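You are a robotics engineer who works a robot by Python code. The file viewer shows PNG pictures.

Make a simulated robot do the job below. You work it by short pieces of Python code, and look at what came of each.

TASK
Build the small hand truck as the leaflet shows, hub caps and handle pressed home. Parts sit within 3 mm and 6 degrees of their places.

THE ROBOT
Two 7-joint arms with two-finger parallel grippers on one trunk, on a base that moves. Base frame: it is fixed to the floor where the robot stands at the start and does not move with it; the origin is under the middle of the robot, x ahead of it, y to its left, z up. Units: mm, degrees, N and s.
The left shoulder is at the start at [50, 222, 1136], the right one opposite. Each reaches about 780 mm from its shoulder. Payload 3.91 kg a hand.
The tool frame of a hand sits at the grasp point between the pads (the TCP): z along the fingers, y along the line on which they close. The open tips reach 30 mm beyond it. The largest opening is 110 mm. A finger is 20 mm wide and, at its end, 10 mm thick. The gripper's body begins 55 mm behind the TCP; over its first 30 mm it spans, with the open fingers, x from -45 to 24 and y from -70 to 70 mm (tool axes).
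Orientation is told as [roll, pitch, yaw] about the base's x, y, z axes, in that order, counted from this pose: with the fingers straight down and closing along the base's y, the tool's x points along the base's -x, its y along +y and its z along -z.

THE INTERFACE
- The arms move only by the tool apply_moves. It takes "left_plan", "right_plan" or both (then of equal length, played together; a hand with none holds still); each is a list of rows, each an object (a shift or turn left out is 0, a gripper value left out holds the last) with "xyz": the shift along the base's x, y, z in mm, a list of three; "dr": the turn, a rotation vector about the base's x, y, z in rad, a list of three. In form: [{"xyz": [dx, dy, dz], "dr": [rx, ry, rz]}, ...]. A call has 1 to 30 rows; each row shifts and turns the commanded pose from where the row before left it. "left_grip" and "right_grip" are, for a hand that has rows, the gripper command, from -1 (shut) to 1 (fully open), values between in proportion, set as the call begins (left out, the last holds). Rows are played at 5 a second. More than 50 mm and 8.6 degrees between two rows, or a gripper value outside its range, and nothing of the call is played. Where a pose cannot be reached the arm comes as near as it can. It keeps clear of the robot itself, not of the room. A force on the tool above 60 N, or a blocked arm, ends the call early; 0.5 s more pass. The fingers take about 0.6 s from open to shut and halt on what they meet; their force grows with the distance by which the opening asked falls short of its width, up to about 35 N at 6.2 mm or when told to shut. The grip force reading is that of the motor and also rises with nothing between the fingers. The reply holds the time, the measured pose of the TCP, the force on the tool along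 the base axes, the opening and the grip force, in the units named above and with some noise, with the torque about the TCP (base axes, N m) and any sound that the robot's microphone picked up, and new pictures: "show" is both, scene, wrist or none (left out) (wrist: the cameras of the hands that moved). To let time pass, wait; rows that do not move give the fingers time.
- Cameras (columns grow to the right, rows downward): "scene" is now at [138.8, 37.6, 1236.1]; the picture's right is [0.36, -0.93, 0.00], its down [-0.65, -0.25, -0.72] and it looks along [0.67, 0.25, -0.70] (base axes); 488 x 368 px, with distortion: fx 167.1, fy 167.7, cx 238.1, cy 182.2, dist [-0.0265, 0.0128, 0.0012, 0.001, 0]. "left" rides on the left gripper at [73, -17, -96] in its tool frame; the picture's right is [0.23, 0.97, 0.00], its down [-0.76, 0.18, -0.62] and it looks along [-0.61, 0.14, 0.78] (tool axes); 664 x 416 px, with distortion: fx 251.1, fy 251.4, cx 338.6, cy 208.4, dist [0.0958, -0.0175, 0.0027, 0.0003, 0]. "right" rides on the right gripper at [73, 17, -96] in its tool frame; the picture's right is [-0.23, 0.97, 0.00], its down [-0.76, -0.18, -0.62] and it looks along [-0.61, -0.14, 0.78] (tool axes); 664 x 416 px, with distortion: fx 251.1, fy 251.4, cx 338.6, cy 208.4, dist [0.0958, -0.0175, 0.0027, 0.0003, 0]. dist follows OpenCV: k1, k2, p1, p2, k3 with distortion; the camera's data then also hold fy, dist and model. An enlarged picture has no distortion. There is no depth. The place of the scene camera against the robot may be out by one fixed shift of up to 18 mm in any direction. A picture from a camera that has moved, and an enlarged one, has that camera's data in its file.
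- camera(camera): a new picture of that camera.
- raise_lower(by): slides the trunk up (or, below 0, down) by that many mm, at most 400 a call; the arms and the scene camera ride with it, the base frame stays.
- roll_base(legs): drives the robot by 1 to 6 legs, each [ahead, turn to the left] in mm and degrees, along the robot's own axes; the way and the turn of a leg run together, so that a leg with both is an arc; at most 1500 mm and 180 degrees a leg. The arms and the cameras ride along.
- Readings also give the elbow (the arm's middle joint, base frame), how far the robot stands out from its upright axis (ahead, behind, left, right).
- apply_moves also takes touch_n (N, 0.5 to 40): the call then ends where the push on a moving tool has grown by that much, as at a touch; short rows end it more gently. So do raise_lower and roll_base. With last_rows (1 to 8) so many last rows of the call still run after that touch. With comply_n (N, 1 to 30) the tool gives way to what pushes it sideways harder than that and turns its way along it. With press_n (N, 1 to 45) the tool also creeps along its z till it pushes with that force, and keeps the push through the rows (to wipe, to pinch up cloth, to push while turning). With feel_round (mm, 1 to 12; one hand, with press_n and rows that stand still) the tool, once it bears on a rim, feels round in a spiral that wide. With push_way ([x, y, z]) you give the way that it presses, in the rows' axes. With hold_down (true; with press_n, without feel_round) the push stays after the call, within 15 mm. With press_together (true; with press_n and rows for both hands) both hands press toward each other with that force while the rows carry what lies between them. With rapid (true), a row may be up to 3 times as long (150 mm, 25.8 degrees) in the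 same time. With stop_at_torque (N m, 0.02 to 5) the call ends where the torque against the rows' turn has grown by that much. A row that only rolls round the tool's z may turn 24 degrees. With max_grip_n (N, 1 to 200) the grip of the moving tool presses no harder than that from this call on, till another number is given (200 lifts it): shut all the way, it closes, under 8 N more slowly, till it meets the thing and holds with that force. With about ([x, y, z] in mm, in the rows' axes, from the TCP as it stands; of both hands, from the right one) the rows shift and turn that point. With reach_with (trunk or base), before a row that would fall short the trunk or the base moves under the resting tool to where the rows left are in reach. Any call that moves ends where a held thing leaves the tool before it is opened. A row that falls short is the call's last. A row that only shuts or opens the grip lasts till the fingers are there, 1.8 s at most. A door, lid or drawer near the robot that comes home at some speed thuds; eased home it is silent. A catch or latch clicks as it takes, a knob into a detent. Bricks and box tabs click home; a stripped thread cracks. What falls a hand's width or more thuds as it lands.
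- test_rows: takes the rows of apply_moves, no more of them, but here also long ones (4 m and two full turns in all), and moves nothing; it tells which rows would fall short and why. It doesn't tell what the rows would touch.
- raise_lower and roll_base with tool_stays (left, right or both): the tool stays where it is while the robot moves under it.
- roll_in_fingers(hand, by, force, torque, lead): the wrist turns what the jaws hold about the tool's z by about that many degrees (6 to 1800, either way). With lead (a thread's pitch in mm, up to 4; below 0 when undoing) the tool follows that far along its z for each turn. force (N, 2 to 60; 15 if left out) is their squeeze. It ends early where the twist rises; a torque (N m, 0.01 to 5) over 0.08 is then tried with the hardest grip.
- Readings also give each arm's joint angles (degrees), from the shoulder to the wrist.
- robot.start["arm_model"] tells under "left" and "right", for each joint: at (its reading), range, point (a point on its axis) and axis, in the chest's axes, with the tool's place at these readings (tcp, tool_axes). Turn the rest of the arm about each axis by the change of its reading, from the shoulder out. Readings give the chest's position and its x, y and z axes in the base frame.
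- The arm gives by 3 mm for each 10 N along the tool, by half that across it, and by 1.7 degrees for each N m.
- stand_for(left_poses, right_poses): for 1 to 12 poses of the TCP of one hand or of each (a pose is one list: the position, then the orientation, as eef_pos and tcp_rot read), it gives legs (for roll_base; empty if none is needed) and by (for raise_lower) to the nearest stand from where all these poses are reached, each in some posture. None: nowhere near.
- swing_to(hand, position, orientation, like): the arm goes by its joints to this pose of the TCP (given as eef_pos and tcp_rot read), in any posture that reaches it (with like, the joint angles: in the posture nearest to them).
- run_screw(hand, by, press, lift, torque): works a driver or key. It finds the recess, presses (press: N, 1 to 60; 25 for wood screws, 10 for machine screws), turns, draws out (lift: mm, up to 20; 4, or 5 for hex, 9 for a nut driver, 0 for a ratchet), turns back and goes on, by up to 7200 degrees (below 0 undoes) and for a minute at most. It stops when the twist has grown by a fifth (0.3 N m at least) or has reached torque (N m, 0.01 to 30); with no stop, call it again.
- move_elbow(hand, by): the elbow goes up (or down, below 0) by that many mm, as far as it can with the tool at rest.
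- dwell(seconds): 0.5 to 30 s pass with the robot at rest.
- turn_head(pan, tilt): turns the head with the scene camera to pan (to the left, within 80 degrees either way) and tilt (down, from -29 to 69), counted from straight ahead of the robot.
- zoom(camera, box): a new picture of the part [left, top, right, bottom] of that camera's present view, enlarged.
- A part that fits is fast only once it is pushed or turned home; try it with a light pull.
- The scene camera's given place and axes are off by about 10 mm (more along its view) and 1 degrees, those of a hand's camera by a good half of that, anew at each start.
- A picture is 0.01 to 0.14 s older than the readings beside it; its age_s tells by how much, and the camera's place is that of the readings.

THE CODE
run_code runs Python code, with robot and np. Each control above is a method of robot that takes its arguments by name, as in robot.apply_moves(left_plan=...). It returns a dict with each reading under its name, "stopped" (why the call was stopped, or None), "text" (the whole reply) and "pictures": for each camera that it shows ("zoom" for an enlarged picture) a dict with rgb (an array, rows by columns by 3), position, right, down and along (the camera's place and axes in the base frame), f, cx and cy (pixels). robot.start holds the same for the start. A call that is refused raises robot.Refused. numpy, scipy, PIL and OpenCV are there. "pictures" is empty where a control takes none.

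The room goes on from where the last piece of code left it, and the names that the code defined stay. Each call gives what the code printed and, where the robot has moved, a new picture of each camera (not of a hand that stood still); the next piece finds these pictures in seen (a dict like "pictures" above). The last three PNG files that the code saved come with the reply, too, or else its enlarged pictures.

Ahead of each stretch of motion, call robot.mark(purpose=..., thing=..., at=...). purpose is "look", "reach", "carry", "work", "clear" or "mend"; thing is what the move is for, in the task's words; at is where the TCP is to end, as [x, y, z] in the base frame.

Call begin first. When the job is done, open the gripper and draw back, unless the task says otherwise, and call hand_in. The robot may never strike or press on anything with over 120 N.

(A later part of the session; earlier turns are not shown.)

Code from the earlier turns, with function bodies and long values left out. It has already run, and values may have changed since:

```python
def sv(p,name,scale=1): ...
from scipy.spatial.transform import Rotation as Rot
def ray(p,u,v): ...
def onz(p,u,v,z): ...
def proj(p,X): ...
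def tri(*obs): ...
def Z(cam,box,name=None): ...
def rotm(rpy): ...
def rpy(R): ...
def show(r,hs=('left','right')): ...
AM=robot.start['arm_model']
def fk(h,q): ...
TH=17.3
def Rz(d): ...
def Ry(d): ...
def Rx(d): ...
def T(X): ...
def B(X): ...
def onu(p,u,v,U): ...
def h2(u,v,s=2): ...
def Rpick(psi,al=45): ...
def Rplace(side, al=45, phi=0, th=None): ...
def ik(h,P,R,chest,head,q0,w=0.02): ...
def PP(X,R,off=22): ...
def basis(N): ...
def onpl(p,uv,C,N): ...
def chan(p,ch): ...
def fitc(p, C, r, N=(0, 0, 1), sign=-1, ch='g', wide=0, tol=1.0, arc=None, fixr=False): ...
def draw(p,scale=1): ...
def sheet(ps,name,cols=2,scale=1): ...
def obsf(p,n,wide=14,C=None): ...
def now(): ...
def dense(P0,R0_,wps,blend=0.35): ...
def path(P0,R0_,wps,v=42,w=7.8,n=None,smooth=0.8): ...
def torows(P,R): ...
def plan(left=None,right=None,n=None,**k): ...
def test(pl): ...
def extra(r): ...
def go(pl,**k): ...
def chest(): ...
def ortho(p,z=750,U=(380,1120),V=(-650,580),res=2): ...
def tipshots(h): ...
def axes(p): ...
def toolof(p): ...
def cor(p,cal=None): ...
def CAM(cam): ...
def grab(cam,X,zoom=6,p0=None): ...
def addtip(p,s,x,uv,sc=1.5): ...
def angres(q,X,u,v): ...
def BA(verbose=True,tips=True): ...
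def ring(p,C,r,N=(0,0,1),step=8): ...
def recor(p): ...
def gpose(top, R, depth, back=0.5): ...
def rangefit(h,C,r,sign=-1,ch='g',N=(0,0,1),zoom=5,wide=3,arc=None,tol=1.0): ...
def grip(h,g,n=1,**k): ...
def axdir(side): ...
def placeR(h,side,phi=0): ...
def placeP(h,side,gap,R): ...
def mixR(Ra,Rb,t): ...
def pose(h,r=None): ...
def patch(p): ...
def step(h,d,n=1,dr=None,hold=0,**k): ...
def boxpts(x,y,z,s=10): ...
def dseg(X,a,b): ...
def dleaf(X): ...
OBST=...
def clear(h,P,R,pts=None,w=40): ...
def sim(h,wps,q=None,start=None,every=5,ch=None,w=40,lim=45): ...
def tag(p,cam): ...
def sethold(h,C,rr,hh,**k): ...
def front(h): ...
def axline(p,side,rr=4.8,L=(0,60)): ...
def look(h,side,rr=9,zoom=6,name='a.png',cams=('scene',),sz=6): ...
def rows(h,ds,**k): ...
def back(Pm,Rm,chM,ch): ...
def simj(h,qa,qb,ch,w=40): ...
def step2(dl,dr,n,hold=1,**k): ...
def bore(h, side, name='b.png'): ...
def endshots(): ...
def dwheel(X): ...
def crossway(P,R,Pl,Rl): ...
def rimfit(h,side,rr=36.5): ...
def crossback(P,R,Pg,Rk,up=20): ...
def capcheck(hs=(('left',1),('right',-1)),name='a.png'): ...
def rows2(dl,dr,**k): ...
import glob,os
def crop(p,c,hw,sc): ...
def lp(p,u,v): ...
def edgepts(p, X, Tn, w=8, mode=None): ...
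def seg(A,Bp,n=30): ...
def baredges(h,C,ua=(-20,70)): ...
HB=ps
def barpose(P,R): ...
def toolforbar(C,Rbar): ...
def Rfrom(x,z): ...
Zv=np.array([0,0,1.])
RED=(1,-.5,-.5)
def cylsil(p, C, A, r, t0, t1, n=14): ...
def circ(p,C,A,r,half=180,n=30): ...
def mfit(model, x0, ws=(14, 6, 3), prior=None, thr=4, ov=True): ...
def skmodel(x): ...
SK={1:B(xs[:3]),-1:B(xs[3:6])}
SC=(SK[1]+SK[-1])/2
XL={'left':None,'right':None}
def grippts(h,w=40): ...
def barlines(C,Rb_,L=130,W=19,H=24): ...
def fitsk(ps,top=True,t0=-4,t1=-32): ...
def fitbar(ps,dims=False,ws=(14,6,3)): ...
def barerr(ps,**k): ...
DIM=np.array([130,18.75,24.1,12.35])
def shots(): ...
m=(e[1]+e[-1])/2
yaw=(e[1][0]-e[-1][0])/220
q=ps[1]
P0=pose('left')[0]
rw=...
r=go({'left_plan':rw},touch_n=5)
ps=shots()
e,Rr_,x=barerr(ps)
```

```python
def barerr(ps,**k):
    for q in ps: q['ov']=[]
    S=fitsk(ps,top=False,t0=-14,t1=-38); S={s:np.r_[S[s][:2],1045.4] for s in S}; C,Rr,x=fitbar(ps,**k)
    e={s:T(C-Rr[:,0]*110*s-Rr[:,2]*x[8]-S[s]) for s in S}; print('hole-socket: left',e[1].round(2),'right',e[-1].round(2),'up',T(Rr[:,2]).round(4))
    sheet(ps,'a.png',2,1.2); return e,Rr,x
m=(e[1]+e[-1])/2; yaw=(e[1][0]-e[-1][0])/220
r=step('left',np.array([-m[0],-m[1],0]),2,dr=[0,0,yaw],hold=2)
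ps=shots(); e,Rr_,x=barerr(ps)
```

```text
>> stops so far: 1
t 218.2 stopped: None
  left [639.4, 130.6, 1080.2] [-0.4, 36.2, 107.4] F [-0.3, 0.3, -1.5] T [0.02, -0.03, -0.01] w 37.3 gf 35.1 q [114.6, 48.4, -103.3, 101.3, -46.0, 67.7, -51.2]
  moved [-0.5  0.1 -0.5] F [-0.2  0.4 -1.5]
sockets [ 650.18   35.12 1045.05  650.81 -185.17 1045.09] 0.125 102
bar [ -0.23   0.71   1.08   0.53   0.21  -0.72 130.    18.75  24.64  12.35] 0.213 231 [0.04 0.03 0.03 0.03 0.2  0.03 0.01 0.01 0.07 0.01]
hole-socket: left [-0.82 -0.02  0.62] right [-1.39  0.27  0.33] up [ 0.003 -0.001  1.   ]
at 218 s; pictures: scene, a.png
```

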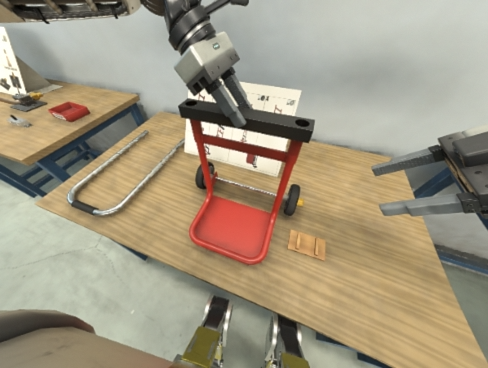

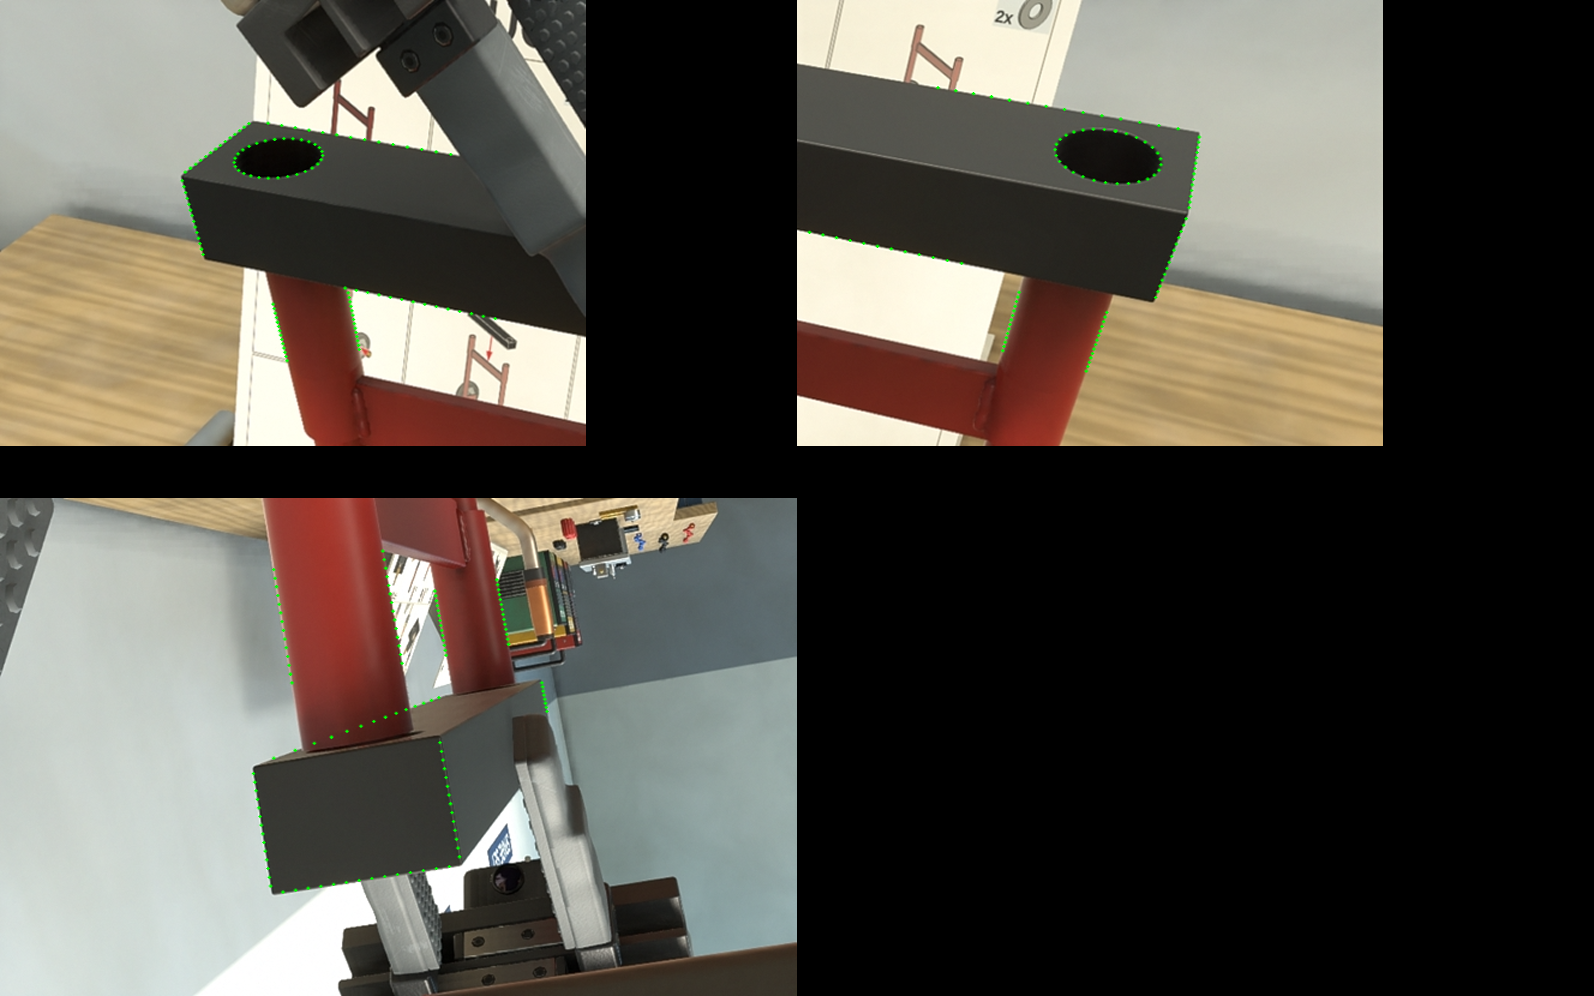

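```python
r=step('left',np.array([1.05,-0.1,0]),2,dr=[0,0,0.001],hold=2)
ps=shots(); e,Rr_,x=barerr(ps)
```

```text
>> stops so far: 1
t 219.1 stopped: None
  left [640.1, 132.0, 1080.9] [-0.4, 35.9, 107.3] F [0.5, -0.3, -1.0] T [0.01, -0.01, 0.0] w 37.3 gf 35.1 q [114.4, 48.3, -103.2, 100.9, -46.1, 67.8, -51.4]
  moved [1.1 1.1 0.7] F [ 0.4 -0.4 -1. ]
sockets [ 650.18   35.1  1045.05  650.87 -185.17 1045.09] 0.015 102
bar [  0.31  -0.05  -0.04  -0.05   0.16  -0.52 130.    18.75  24.1   12.35] 0.242 235 [0.05 0.03 0.03 0.03 0.22 0.03 0.01 0.01 0.01 0.01]
hole-socket: left [0.78 0.43 0.69] right [0.18 0.7  0.4 ] up [ 0.003 -0.001  1.   ]
at 219 s; pictures: scene, a.png
```

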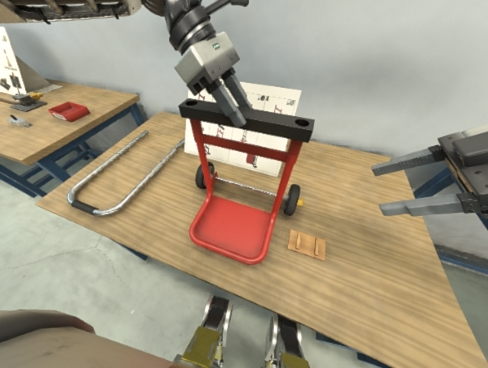

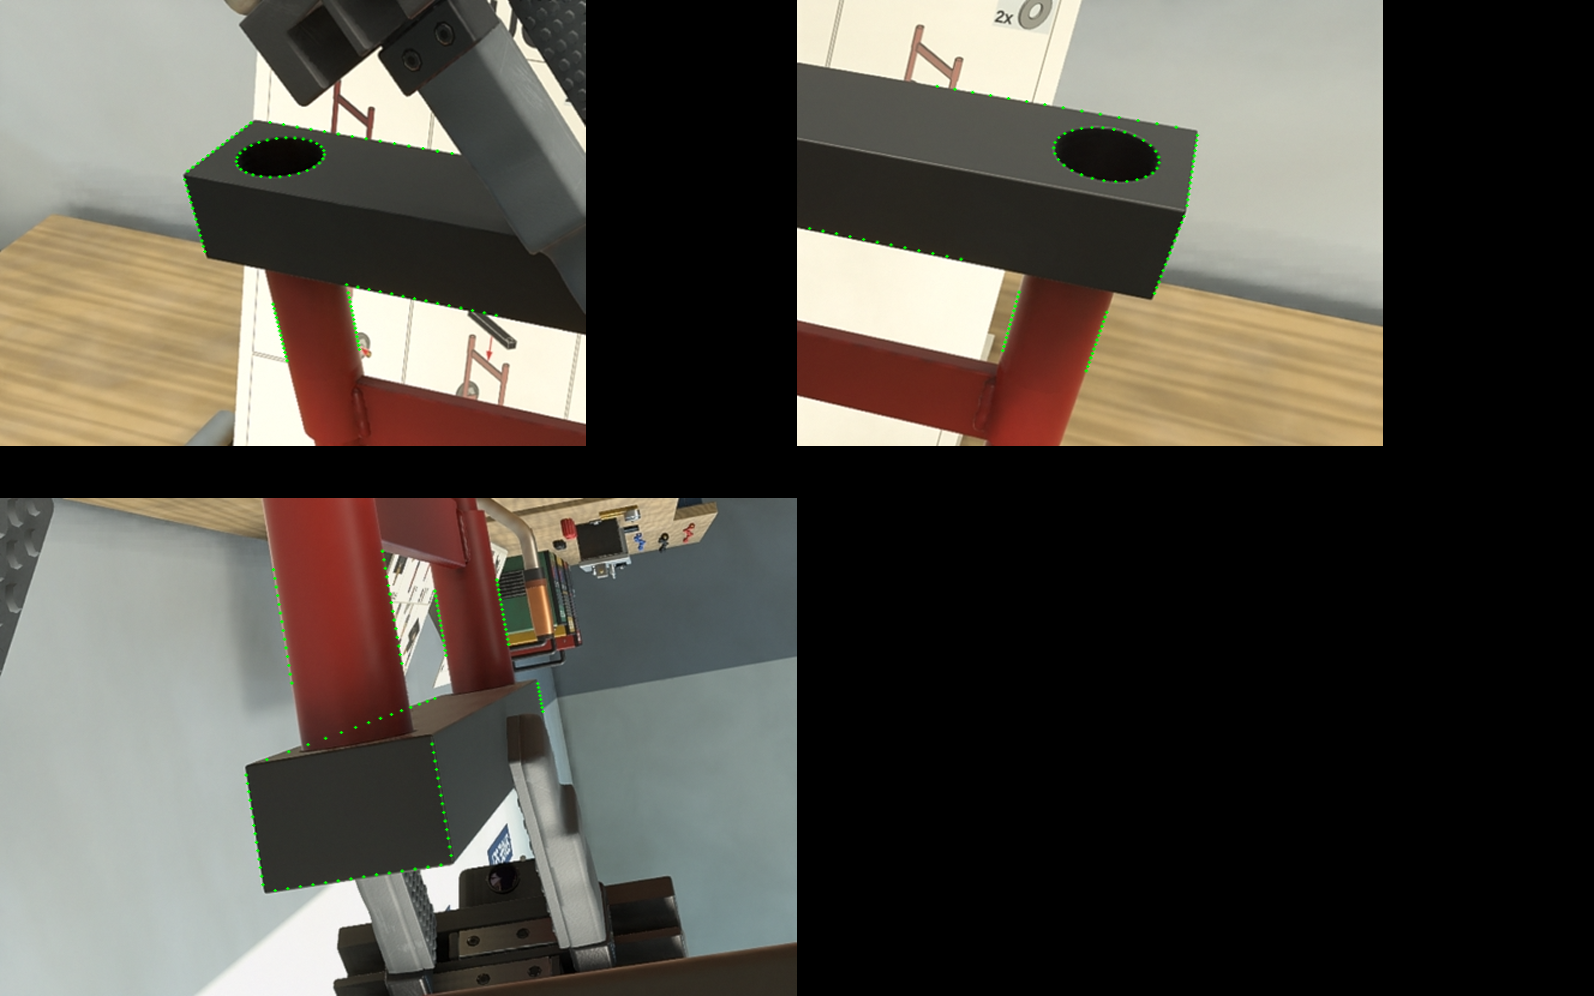

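```python
r=rows('left',[[-0.3,-0.3,-0.5],[-0.1,-0.15,-0.6],[0,0,-0.7],[0,0,-0.8],[0,0,-1],[0,0,-1]],touch_n=5)
ps=shots(); e,Rr_,x=barerr(ps)
```

```text
>> stops so far: 1
  >> stopped in row 6 (left hand): the force on the tool changed by as much as was asked; the commanded pose now lies on the row's line, as far along as the tool got
t 221.1 stopped: stopped in row 6 (left hand): the force on the tool changed by as much as was asked; the commanded pose now lies on the row's line, as far along as the tool got
  left [641.4, 131.5, 1078.8] [-0.6, 35.5, 107.1] F [-0.3, 0.5, -0.1] T [0.13, 0.03, 0.03] w 37.3 gf 34.9 q [114.5, 48.0, -103.3, 101.1, -46.6, 67.7, -51.1]
  moved [ 1.1 -0.9 -2.1] F [-0.1  0.6 -0.1]
sockets [ 650.13   35.04 1045.05  650.81 -185.18 1045.09] 0.019 101
bar [ -0.65  -0.29   0.86   0.18  -0.04  -0.5  130.    18.75  24.1   12.35] 0.222 233 [0.05 0.03 0.03 0.03 0.21 0.03 0.01 0.01 0.01 0.01]
hole-socket: left [ 1.24 -0.32  0.42] right [ 0.37 -0.09 -1.87] up [-0.002 -0.01   1.   ]
at 221 s; pictures: scene, a.png
```

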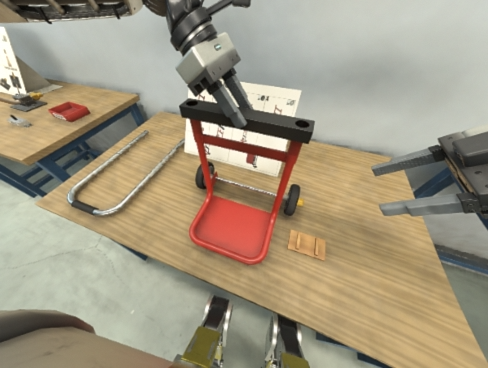

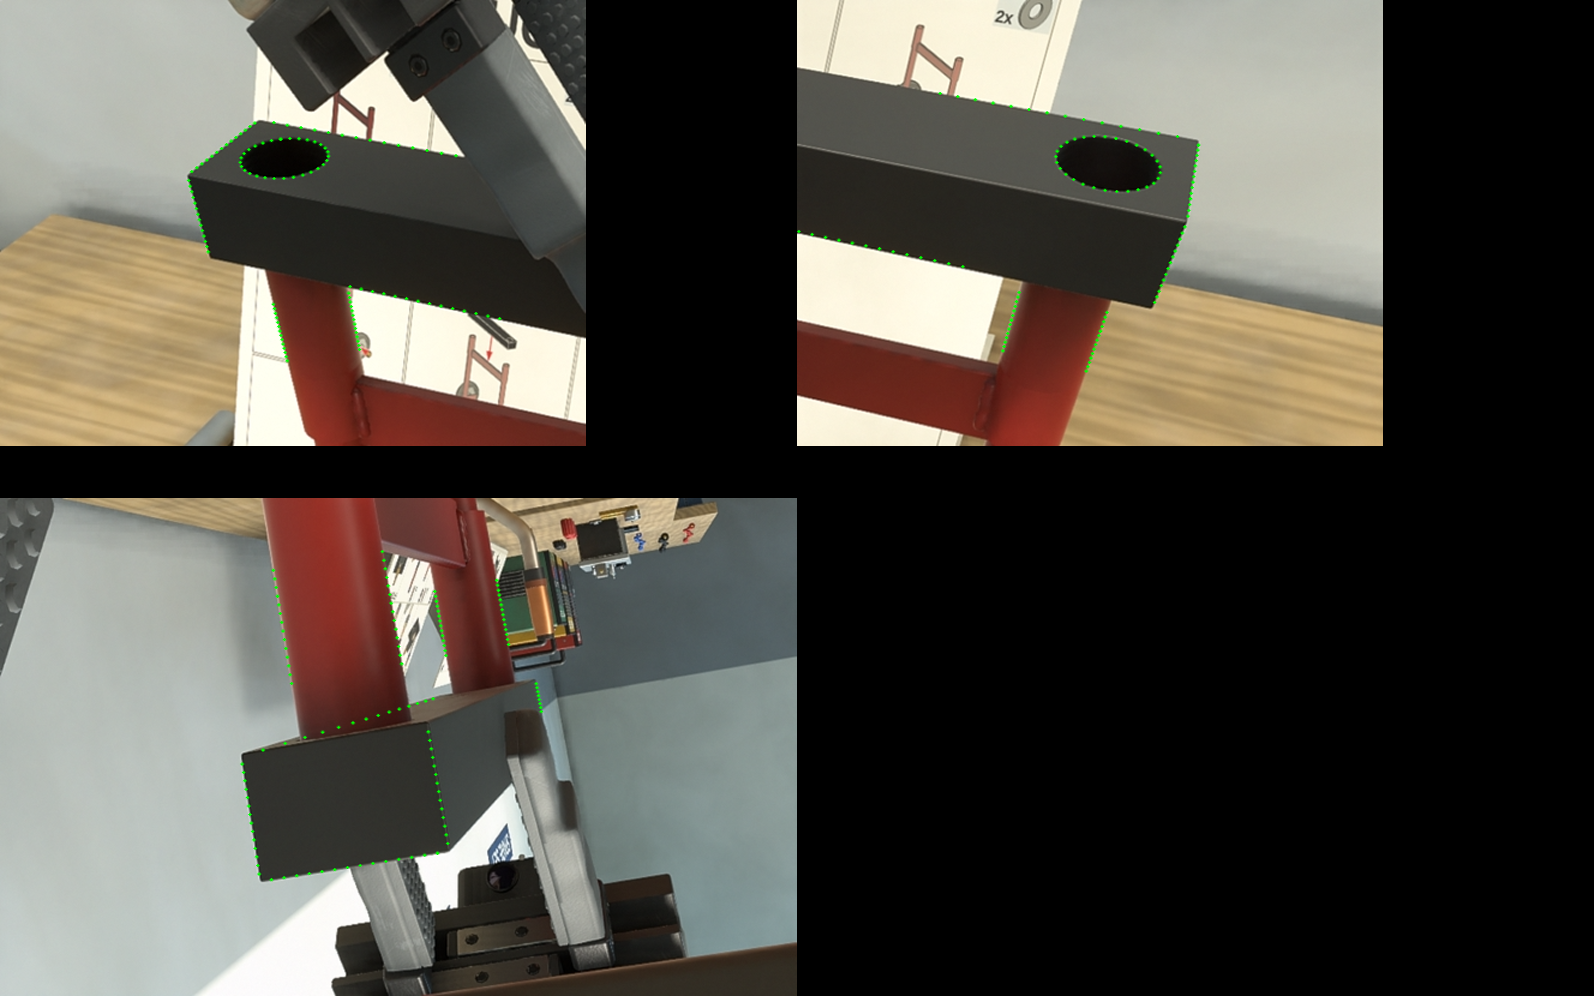

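```python
r=step('left',np.array([-0.9,0.2,-1.2]),4,dr=[0,0,0.005],hold=1)
ps=shots(); e,Rr_,x=barerr(ps)
```

```text
>> stops so far: 1
t 222.2 stopped: None
  left [639.2, 131.8, 1076.6] [-0.5, 36.3, 107.6] F [0.7, 0.3, -1.0] T [-0.01, -0.01, -0.05] w 37.3 gf 34.9 q [114.1, 48.6, -103.2, 101.6, -46.5, 67.0, -51.0]
  moved [-2.   0.9 -2.2] F [ 0.8  0.1 -1. ]
sockets [ 650.2    35.14 1045.05  650.88 -185.15 1045.09] 0.018 101
bar [  0.34  -0.86   1.16   0.37   0.06  -0.45 130.    18.75  24.1   12.35] 0.242 233 [0.04 0.03 0.03 0.03 0.21 0.03 0.01 0.01 0.01 0.01]
hole-socket: left [-0.74 -0.49 -2.7 ] right [ 0.18 -0.19 -2.28] up [0.001 0.002 1.   ]
at 222 s; pictures: scene, a.png
```

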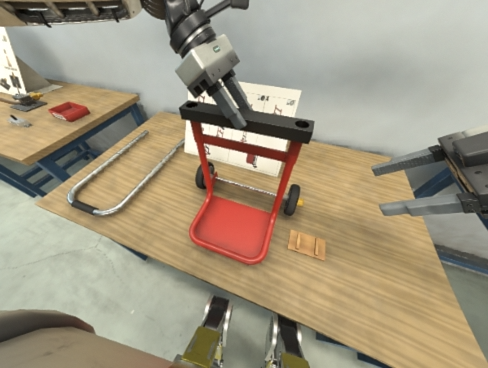

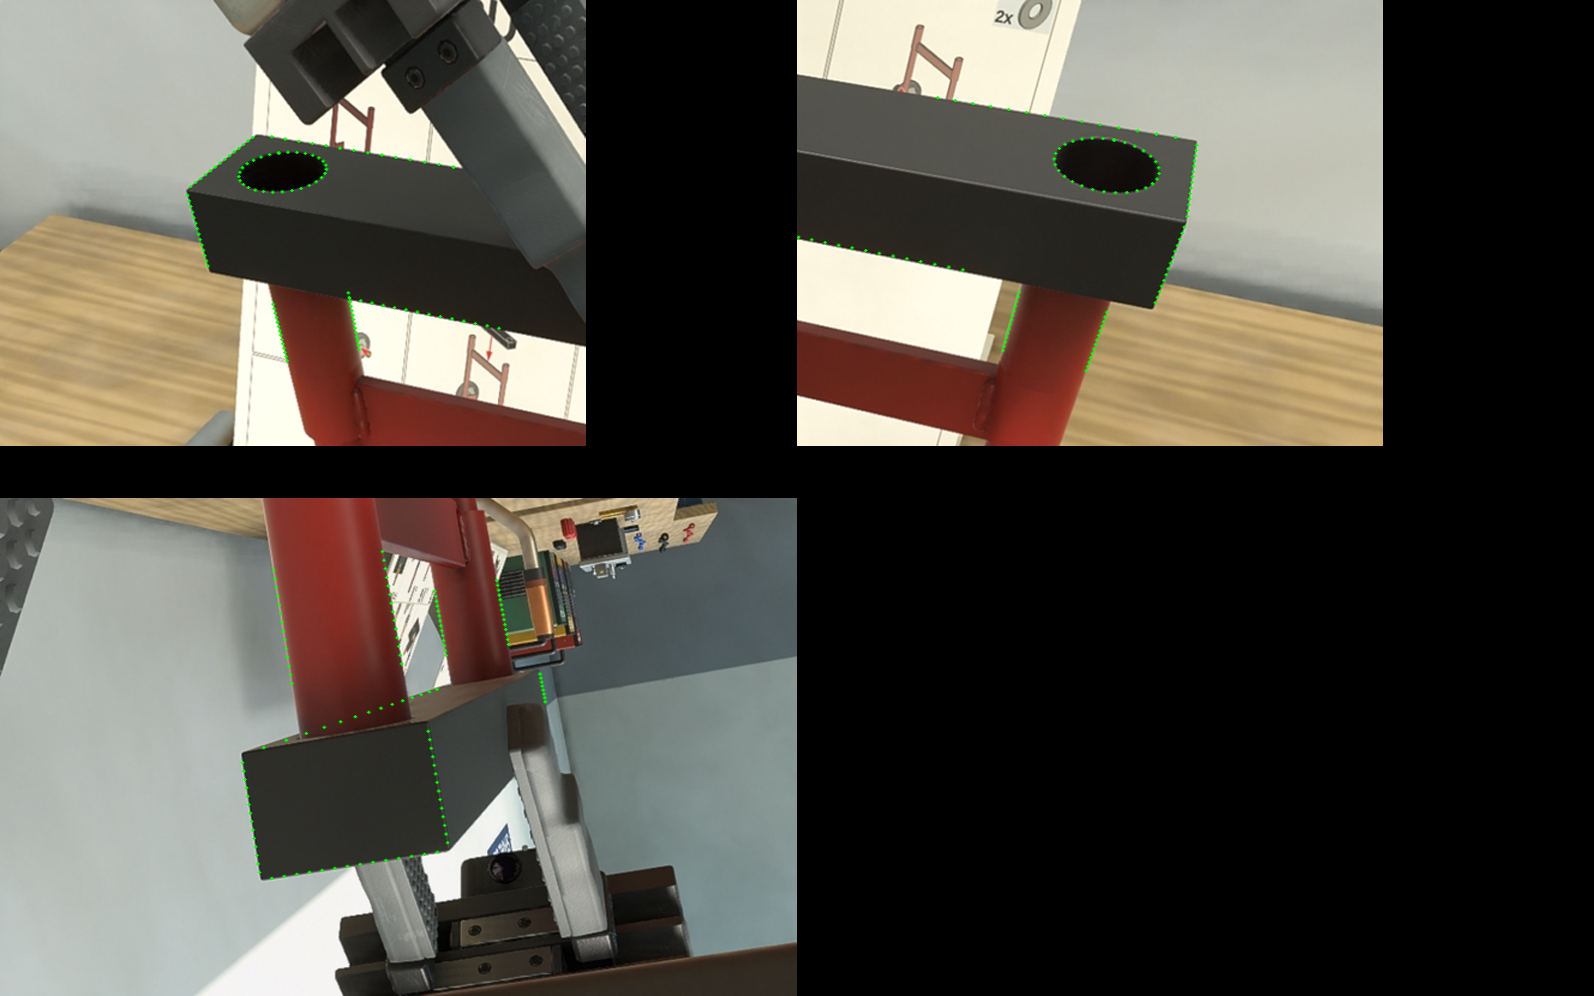

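```python
r=rows('left',[[0.2,0.2,-2]]+[[0,0,-4.5]]*7+[[0,0,-3],[0,0,-2]]+[[0,0,-1.2]]*6,touch_n=7,comply_n=1.5)
ps=shots(); 
for q in ps: q['ov']=[]
C,Rr_,x=fitbar(ps); print(T(C),T(Rr_[:,2]))
for q in ps: q['ov']=[]
sheet(ps+[grab('scene',SC-[0,0,30],3)],'a.png',2,1.4)
```

```text
>> stops so far: 1
  >> stopped in row 16 (left hand): the force on the tool changed by as much as was asked; the commanded pose now lies on the row's line, as far along as the tool got
t 226.0 stopped: stopped in row 16 (left hand): the force on the tool changed by as much as was asked; the commanded pose now lies on the row's line, as far along as the tool got
  left [639.4, 132.4, 1036.5] [-0.5, 36.1, 107.6] F [0.3, 0.3, 0.6] T [0.06, 0.02, -0.03] w 37.3 gf 34.7 q [109.5, 49.4, -104.7, 103.7, -50.2, 62.7, -52.3]
  moved [  0.4   0.5 -40.1] F [0.4 0.2 0.6]
bar [  0.28  -1.17  -0.57   0.3   -0.23  -0.42 130.    18.75  24.1   12.35] 0.203 179 [0.06 0.03 0.05 0.05 0.28 0.04 0.01 0.01 0.01 0.01]
[ 650.576  -75.065 1025.147] [-0.002 -0.001  1.   ]
at 226 s; pictures: scene, left, a.png
```

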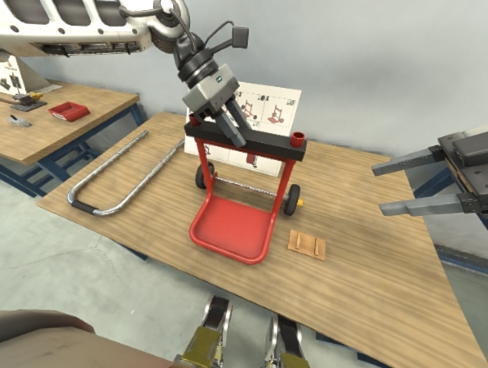

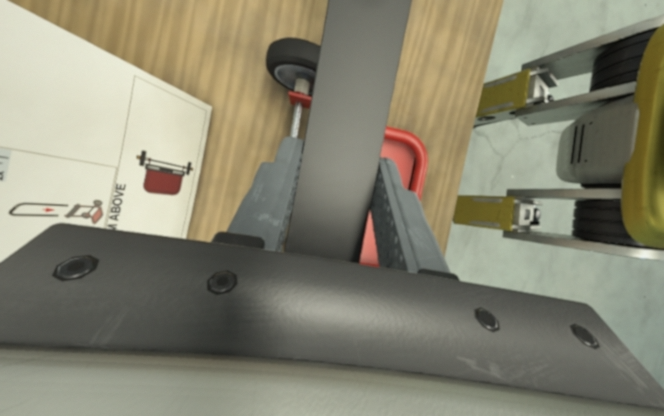

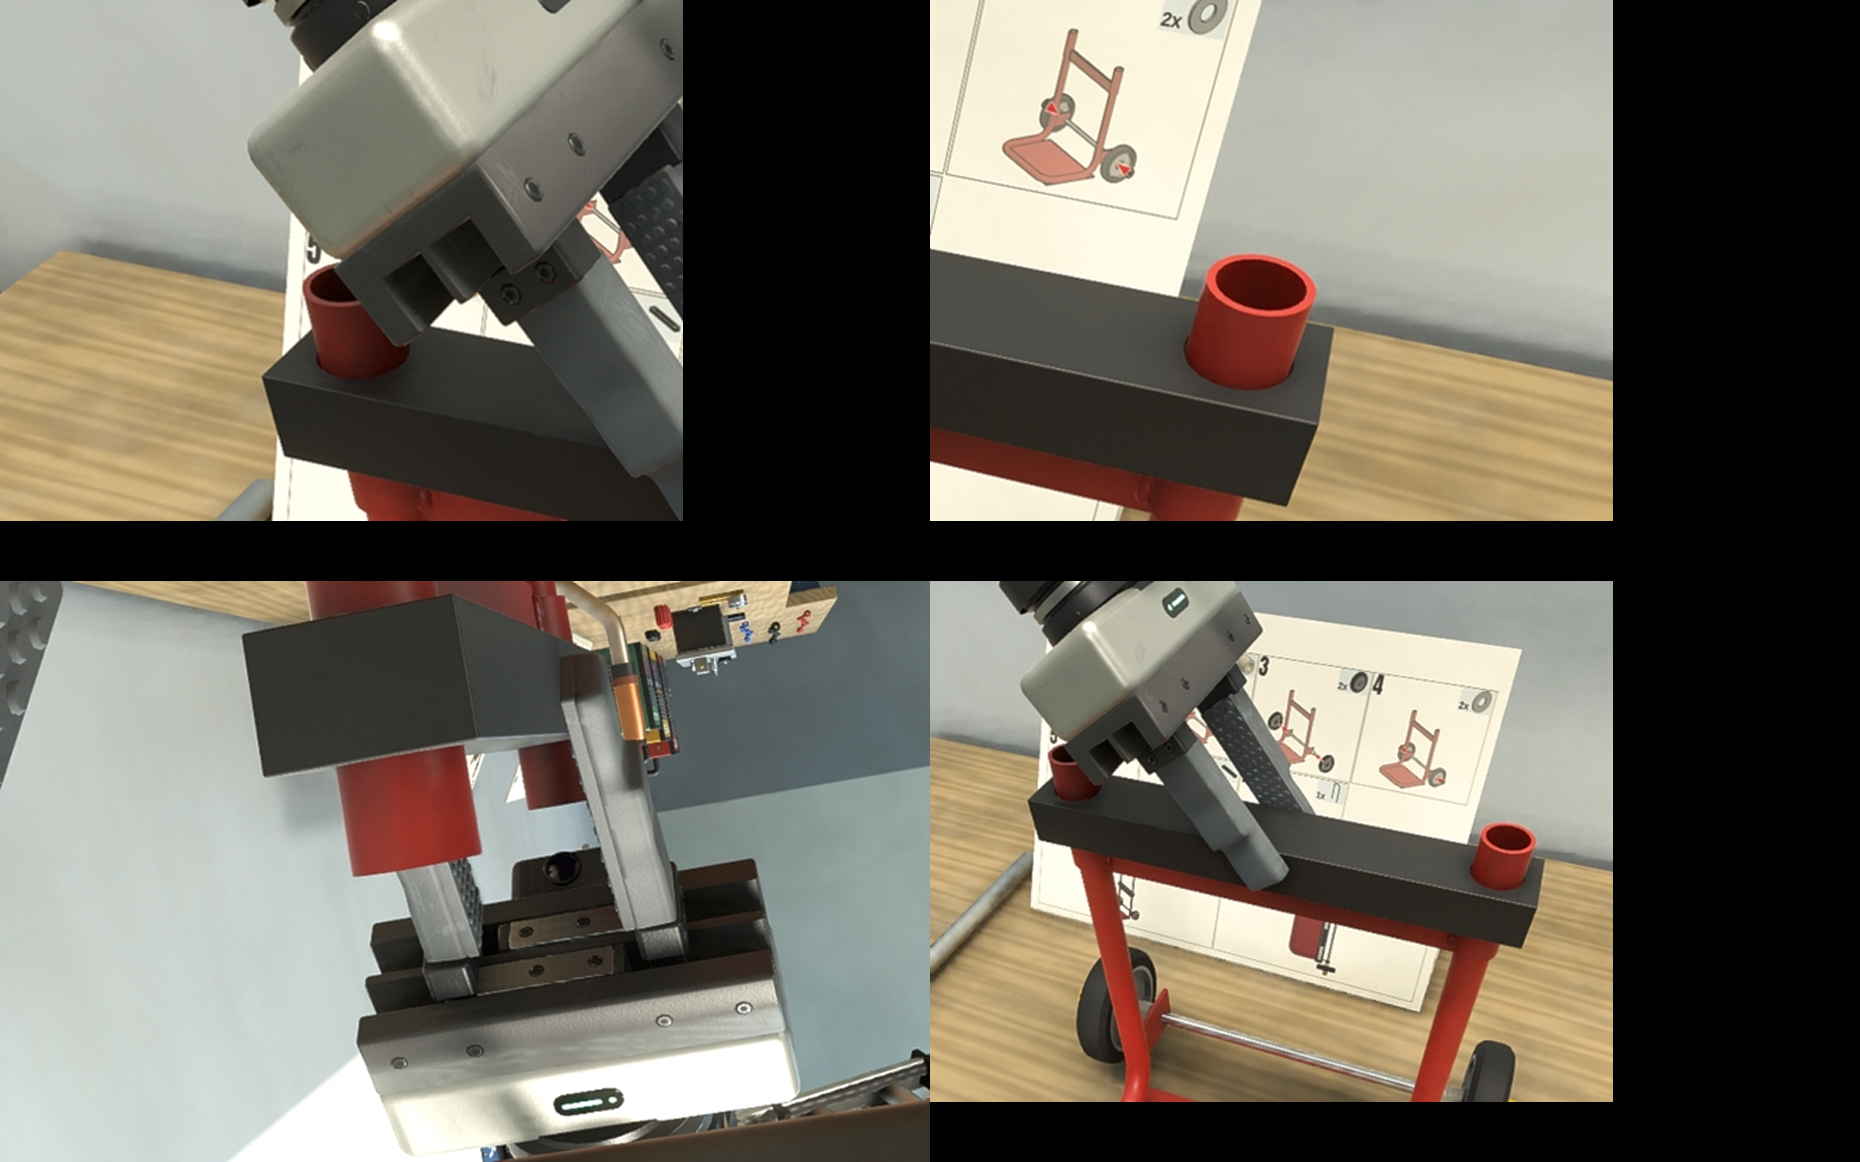

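```python
s0=CAM('scene')
hp=[grab('scene',B([470,412,750]),6,p0=s0),grab('scene',B([860,412,750]),6,p0=s0),grab('scene',B([650,412,750]),5,p0=s0)]
def hmodel(x):
    G=B([x[0],x[1],740+x[3]]); A=B([np.cos(x[2]/400),np.sin(x[2]/400),-(x[3]-x[4])/430]); A/=np.linalg.norm(A); Y=np.cross(Zv,A); Y/=np.linalg.norm(Y)
    o=[]
    for q in (hp[0],HB[3]): o+=[(q,*cylsil(q,G,Y,x[3],-30,30),None)]
    for q,a,b in ((hp[1],330,410),(hp[2],100,300),(HB[1],130,260),(HB[0],260,350)):
        for s in (1,-1): o+=[(q,*cylsil(q,G+Y*110*s,A,x[4],a,b),(-1,0,1))]
    return o
for q in HB: q['ov']=[]
xh,e_,n,sd=mfit(hmodel,[462,412,2,11.5,9],ws=(10,5,3),thr=2); print(xh,e_,n,sd)
sheet(hp+[HB[0]],'a.png',2,1.6)
```

```text
[455.432 410.118   2.443  13.443   9.47 ] 0.326 250 [0.083 0.218 0.319 0.066 0.038]
at 226 s; pictures: none, as the robot has not moved
```

View /a.png

```text
The path /a.png does not exist. Please provide a valid path.
```

```python
print(os.getcwd())
sheet(hp+[HB[0]],'b.png',2,1.3)
```

```text
/workdir/runs/start0
at 226 s; pictures: b.png
```

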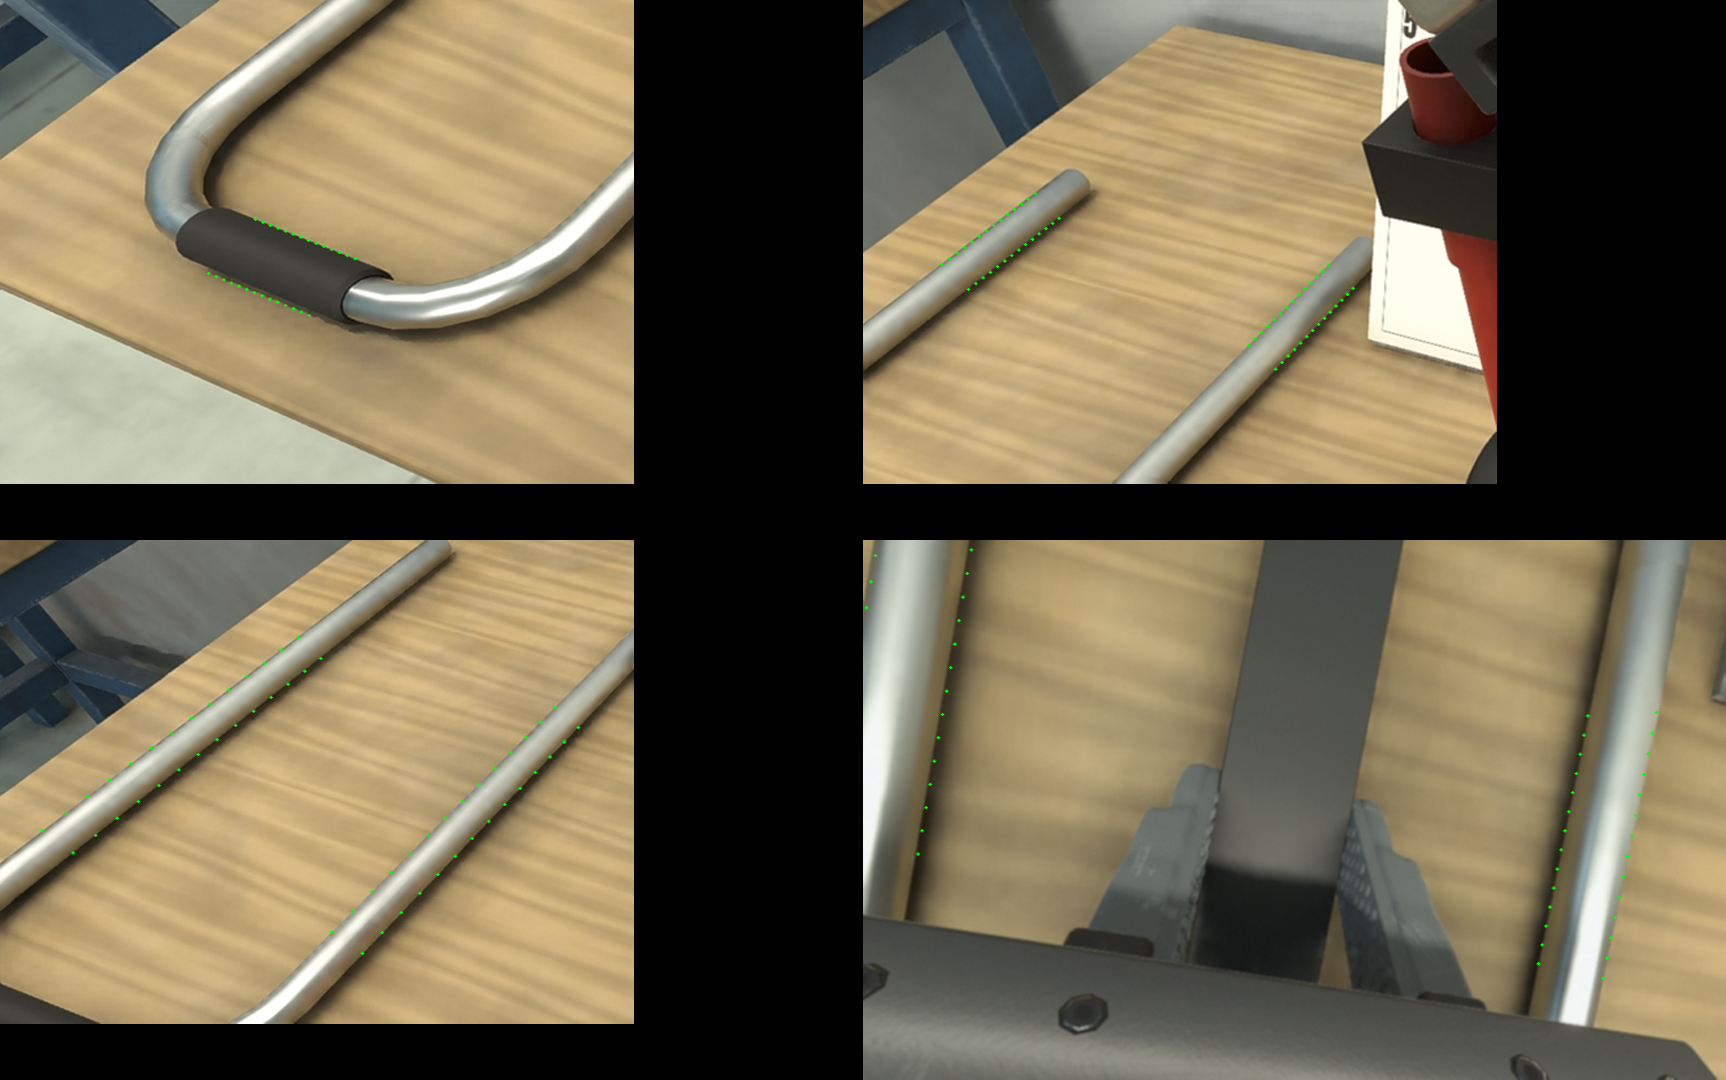

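```python
print('leg end',T(onz(hp[1],(1078-863)/1.3,183/1.3,749)),'grip ends',T(onz(hp[0],203/1.3,232/1.3,752)),T(onz(hp[0],367/1.3,298/1.3,752)))
print('other table',[T(onz(s0,u,v,z)).round() for u,v in ((140,94),(22,160)) for z in (740,850)])
HL=440.
def hpts(L=HL):
    t=np.linspace(60,L,25); th=np.radians(np.linspace(0,90,6))
    o=[]
    for s in (1,-1): o+=[np.stack([t,t*0+110*s,t*0],1),np.stack([60-60*np.cos(th),s*(50+60*np.sin(th)),th*0],1)]
    return np.vstack(o)
def Hrot(psi,th): return Rz(TH+psi)@Ry(th)
G0=B([457.5,410.3,752]); Rh=Rfrom([0.006,-1,0],[0,0,-1]); Ph=G0+[0,0,20.5]
HND=dict(c=Rh.T@(G0-Ph),R=Rh.T@Hrot(0.35,0.35))
def toolforh(G,RH): R=RH@HND['R'].T; return G-R@HND['c'],R
def hpose(P,R): return P+R@HND['c'],R@HND['R']
def simh(wps,q,start,every=3,**k):
    P,R=path(*start,wps,**k); q=np.array(q); H=hpts(); mins={}
    for i in range(1,len(P)):
        qp=q; q,e,pts=ik('left',P[i],R[i],*chest(),q); G,RH=hpose(P[i],R[i]); X=T(G+H@RH.T); pt=T(pts)
        d={'table':OBST['table'](X).min()-9,'leaf':dleaf(X).min()-9,'frame':OBST['frame'](X).min()-9,'fore':dseg(X,pt[3],pt[5]).min()-47,'upper':dseg(X,pt[1],pt[3]).min()-60,'head':dseg(X,[260,-228,700],[300,-210,1300]).min()-150}
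        if i%every==0 or i==len(P)-1 or e>2: print(i,q.round(),'e%.0f'%e,'dq%.0f'%abs(q-qp).max(),'elb',pt[3].round(),'ends',X[24].round(),X[55].round(),{k:round(v) for k,v in d.items() if v<100})
    return q
print(Ry(30)@[1,0,0])
XL['left']=None
P,R=pose('left')
wl=[(P+B([0,12,45]),R,25),(B([625,40,1130]),mixR(R,Rh,0.05)),(B([520,280,1030]),mixR(R,Rh,.5)),(Ph+B([0,-15,90]),Rh),(Ph+[0,0,40],Rh,25)]
q1=sim('left',wl,w=56,every=4); pl=plan(left=wl); test(pl)
q1=ik('left',Ph,Rh,*chest(),q1)[0]
KEY=[([462,408,860],2,13),([472,395,1010],18,32),([495,360,1190],70,52),([545,290,1370],125,74),([615,150,1510],168,88),([648,-50,1530],180.2,90),([650.4,-75,1500],180.2,90)]
wh=[toolforh(B(g),Hrot(a,b)) for g,a,b in KEY]
q2=simh(wh,q1,(Ph,Rh),every=2)
```

```text
leg end [893.294 522.009 749.   ] grip ends [456.07  461.151 752.   ] [456.859 362.773 752.   ]
other table [array([1269.,  910.,  740.]), array([1064.,  664.,  850.]), array([539., 907., 740.]), array([499., 661., 850.])]
[ 0.866  0.    -0.5  ]
4 [ 118.   57. -101.   99.  -45.   79.  -55.] e0 elbow [ 389.  256. 1212.] wrist [ 633.  111. 1266.] tcp [ 635.    2. 1110.]
8 [ 121.   75. -103.   99.  -53.   95.  -68.] e0 elbow [ 308.  289. 1178.] wrist [ 579.  228. 1257.] tcp [ 581.  140. 1088.]
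12 [ 120.   90. -106.   94.  -71.  104.  -89.] e0 elbow [ 243.  296. 1138.] wrist [ 520.  334. 1208.] tcp [ 521.  276. 1027.]
16 [ 111.   99. -115.   91.  -89.   87. -105.] e0 elbow [ 200.  289. 1115.] wrist [ 473.  381. 1094.] tcp [473. 366. 905.]
20 [ 104.   94. -129.   80.  -87.   66. -112.] e0 elbow [ 221.  293. 1120.] wrist [ 457.  410. 1003.] tcp [457. 410. 812.]
  clear {'fing/table': (43, 20), 'fing/frame': (26, 1), 'fing/handle': (28, 20), 'body/frame': (21, 1)}
rows {'left_plan': 20}
every row is in reach
2 [ 105.   90. -127.   78.  -87.   75. -109.] e0 dq13 elb [ 242.  296. 1126.] ends [894. 529. 756.] [899. 309. 756.] {'table': 8, 'leaf': 41}
4 [ 112.   85. -122.   74.  -89.   98. -104.] e0 dq11 elb [ 266.  296. 1139.] ends [870. 556. 762.] [893. 338. 764.] {'table': 14, 'leaf': 67}
6 [ 124.   75. -131.   62.  -83.  115. -100.] e0 dq10 elb [ 309.  290. 1175.] ends [817. 602. 771.] [873. 389. 773.] {'table': 23}
7 [ 132.   67. -147.   55.  -72.  115.  -99.] e11 dq16 elb [ 332.  279. 1206.] ends [783. 623. 778.] [860. 417. 780.] {'table': 30}
8 [ 133.   66. -147.   52.  -69.  115.  -94.] e35 dq5 elb [ 335.  276. 1212.] ends [747. 645. 784.] [847. 449. 789.] {'table': 36}
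9 [ 135.   65. -147.   51.  -65.  115.  -87.] e57 dq7 elb [ 332.  276. 1217.] ends [707. 662. 791.] [831. 480. 799.] {'table': 43}
10 [ 139.   66. -147.   51.  -61.  115.  -78.] e76 dq9 elb [ 326.  276. 1221.] ends [664. 672. 798.] [810. 508. 807.] {'table': 50}
11 [ 142.   67. -147.   52.  -57.  115.  -67.] e93 dq11 elb [ 317.  277. 1224.] ends [619. 677. 807.] [785. 532. 816.] {'table': 59, 'fore': 88}
12 [ 147.   68. -147.   53.  -51.  115.  -55.] e105 dq12 elb [ 306.  278. 1226.] ends [573. 675. 818.] [756. 552. 825.] {'table': 70, 'fore': 72}
13 [ 152.   70. -147.   53.  -45.  115.  -41.] e112 dq13 elb [ 295.  280. 1226.] ends [527. 666. 830.] [724. 567. 834.] {'table': 82, 'fore': 56}
14 [ 156.   71. -147.   54.  -38.  115.  -28.] e113 dq14 elb [ 283.  282. 1223.] ends [486. 648. 842.] [694. 574. 845.] {'table': 94, 'fore': 40}
15 [ 160.   73. -147.   54.  -30.  115.  -15.] e104 dq12 elb [ 274.  283. 1221.] ends [457. 619. 852.] [672. 571. 857.] {'fore': 30}
16 [ 163.   73. -147.   53.  -24.  115.   -5.] e90 dq10 elb [ 269.  283. 1221.] ends [434. 582. 862.] [653. 562. 870.] {'fore': 29}
17 [ 165.   73. -147.   51.  -18.  115.    3.] e74 dq8 elb [ 267.  282. 1225.] ends [415. 543. 873.] [635. 549. 883.] {'fore': 33, 'upper': 96}
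18 [ 165.   71. -147.   47.  -13.  115.    9.] e56 dq6 elb [ 269.  279. 1234.] ends [400. 499. 886.] [618. 534. 896.] {'fore': 42, 'upper': 91}
19 [ 165.   68. -147.   43.   -9.  115.   14.] e38 dq5 elb [ 275.  274. 1247.] ends [390. 454. 900.] [601. 515. 909.] {'fore': 54, 'upper': 87}
20 [ 163.   65. -147.   38.   -5.  115.   19.] e20 dq5 elb [ 283.  267. 1260.] ends [384. 406. 916.] [586. 494. 923.] {'fore': 64, 'upper': 84}
21 [ 162.   61. -147.   32.   -1.  115.   24.] e3 dq6 elb [ 293.  259. 1275.] ends [384. 357. 934.] [573. 469. 938.] {'fore': 75, 'upper': 80}
22 [ 170.   64. -144.   43.   -8.  103.   32.] e0 dq12 elb [ 268.  263. 1270.] ends [396. 306. 953.] [570. 440. 955.] {}
24 [ 170.   72. -119.   66.  -34.   81.   57.] e0 dq11 elb [ 254.  278. 1237.] ends [450. 202. 991.] [585. 376. 996.] {}
26 [ 170.   70. -112.   80.  -53.   64.   81.] e0 dq12 elb [ 254.  273. 1249.] ends [ 519.  108. 1034.] [ 605.  310. 1038.] {}
28 [ 170.   62. -109.   88.  -73.   57.  107.] e0 dq13 elb [ 262.  254. 1286.] ends [ 583.   25. 1071.] [ 625.  241. 1071.] {'frame': 52}
30 [ 170.   52. -108.   94.  -86.   56.  128.] e0 dq10 elb [ 274.  224. 1328.] ends [ 612.  -57. 1080.] [ 635.  162. 1080.] {'frame': 76}
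32 [ 170.   38. -108.   93.  -94.   59.  145.] e0 dq8 elb [ 289.  173. 1374.] ends [ 640. -137. 1087.] [ 645.   83. 1087.] {'frame': 44}
34 [ 170.   33. -108.   98.  -99.   61.  158.] e0 dq5 elb [ 296.  148. 1389.] ends [ 651. -185. 1060.] [ 650.   35. 1060.] {'frame': -1}
at 226 s; pictures: scene
```

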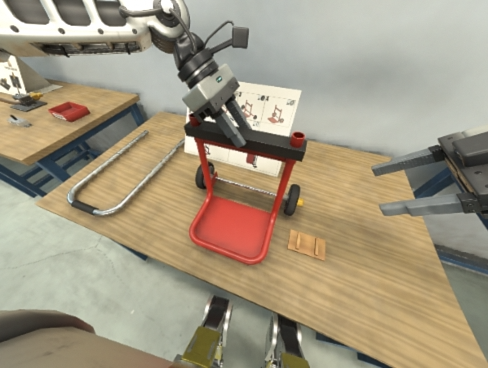

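```python
sl=dict(s0); sl['position']=np.array(s0['position'])-[0,0,120]
X,er=tri((s0,139.5,94),(sl,129,69.5)); print('corner',T(X),er)
X,er=tri((s0,20,161),(sl,0,131)); print('edge?',T(X),er)
Pz,Rzf=wh[-1]
rg=np.array(AM['left']['range']); rng=np.random.default_rng(0); sols=[]
for k in range(40):
    q,e,pts=ik('left',Pz,Rzf,*chest(),rng.uniform(rg[:,0],rg[:,1]),w=0.005)
    if e<1: sols.append((T(pts[3])[2],q,T(pts[3])))
for z,q,el in sorted(sols,key=lambda a:a[0]): print(q.round(),el.round())
sheet([grab('scene',B([650,850,740]),2.5,p0=s0),grab('right',B([650,850,740]),4)],'a.png',2,1.5)
```

```text
corner [1088.891  697.393  836.06 ] [0.2, 0.2]
edge? [526.37  752.83  800.148] [19.6, 19.6]
[106. -23.   2.  98. 163. 113.  87.] [ 534.  -82. 1228.]
[106. -23.   2.  98. 163. 113.  87.] [ 534.  -82. 1228.]
[ 106.  -23.    2.   98.  -17. -113.  -93.] [ 534.  -82. 1228.]
[106. -22.   2.  98. 164. 113.  88.] [ 535.  -80. 1228.]
[ 112.    7.  -26.   98. -156.  111.  122.] [ 524.   63. 1262.]
[ 116.   14.  -33.   98.   33. -107.  -51.] [ 508.   92. 1276.]
[ 118.   16.  -36.   98.   37. -105.  -48.] [ 499.  103. 1282.]
[125.  24. -48.  98.  47. -98. -40.] [ 465.  134. 1305.]
[129.  27. -54.  98.  51. -95. -37.] [ 451.  143. 1314.]
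[ 132.   28.  -58.   98. -126.   93.  144.] [ 439.  150. 1321.]
[133.  29. -60.  98.  56. -91. -34.] [ 431.  153. 1325.]
[ 139.   32.  -67.   98. -120.   87.  148.] [ 411.  159. 1336.]
[-37. 147. 106.  98.  64. -83. -30.] [ 392.  163. 1346.]
[144.  33. -75.  98.  64. -82. -29.] [ 389.  163. 1347.]
[ 146.   34.  -78.   98. -114.   80.  152.] [ 381.  164. 1351.]
[-28. 146.  95.  98.  69. -76. -27.] [ 362.  164. 1361.]
[-23. 146.  88.  98.  73. -72. -25.] [ 341.  162. 1370.]
[ -20.  146.   84.   98. -106.   69.  156.] [ 331.  160. 1375.]
[ -12.  147.   74.   98. -101.   63.  157.] [ 303.  151. 1386.]
[ -12.  147.   74.   98. -101.   63.  157.] [ 302.  151. 1387.]
[-12. 147.  74.  98.  80. -62. -23.] [ 302.  150. 1387.]
[ -12.  147.   73.   98. -100.   62.  157.] [ 301.  150. 1387.]
[ -12.  147.   73.   98. -100.   62.  157.] [ 301.  150. 1387.]
[ 170.   33. -109.   98.  -99.   61.  158.] [ 295.  148. 1390.]
at 226 s; pictures: a.png
```

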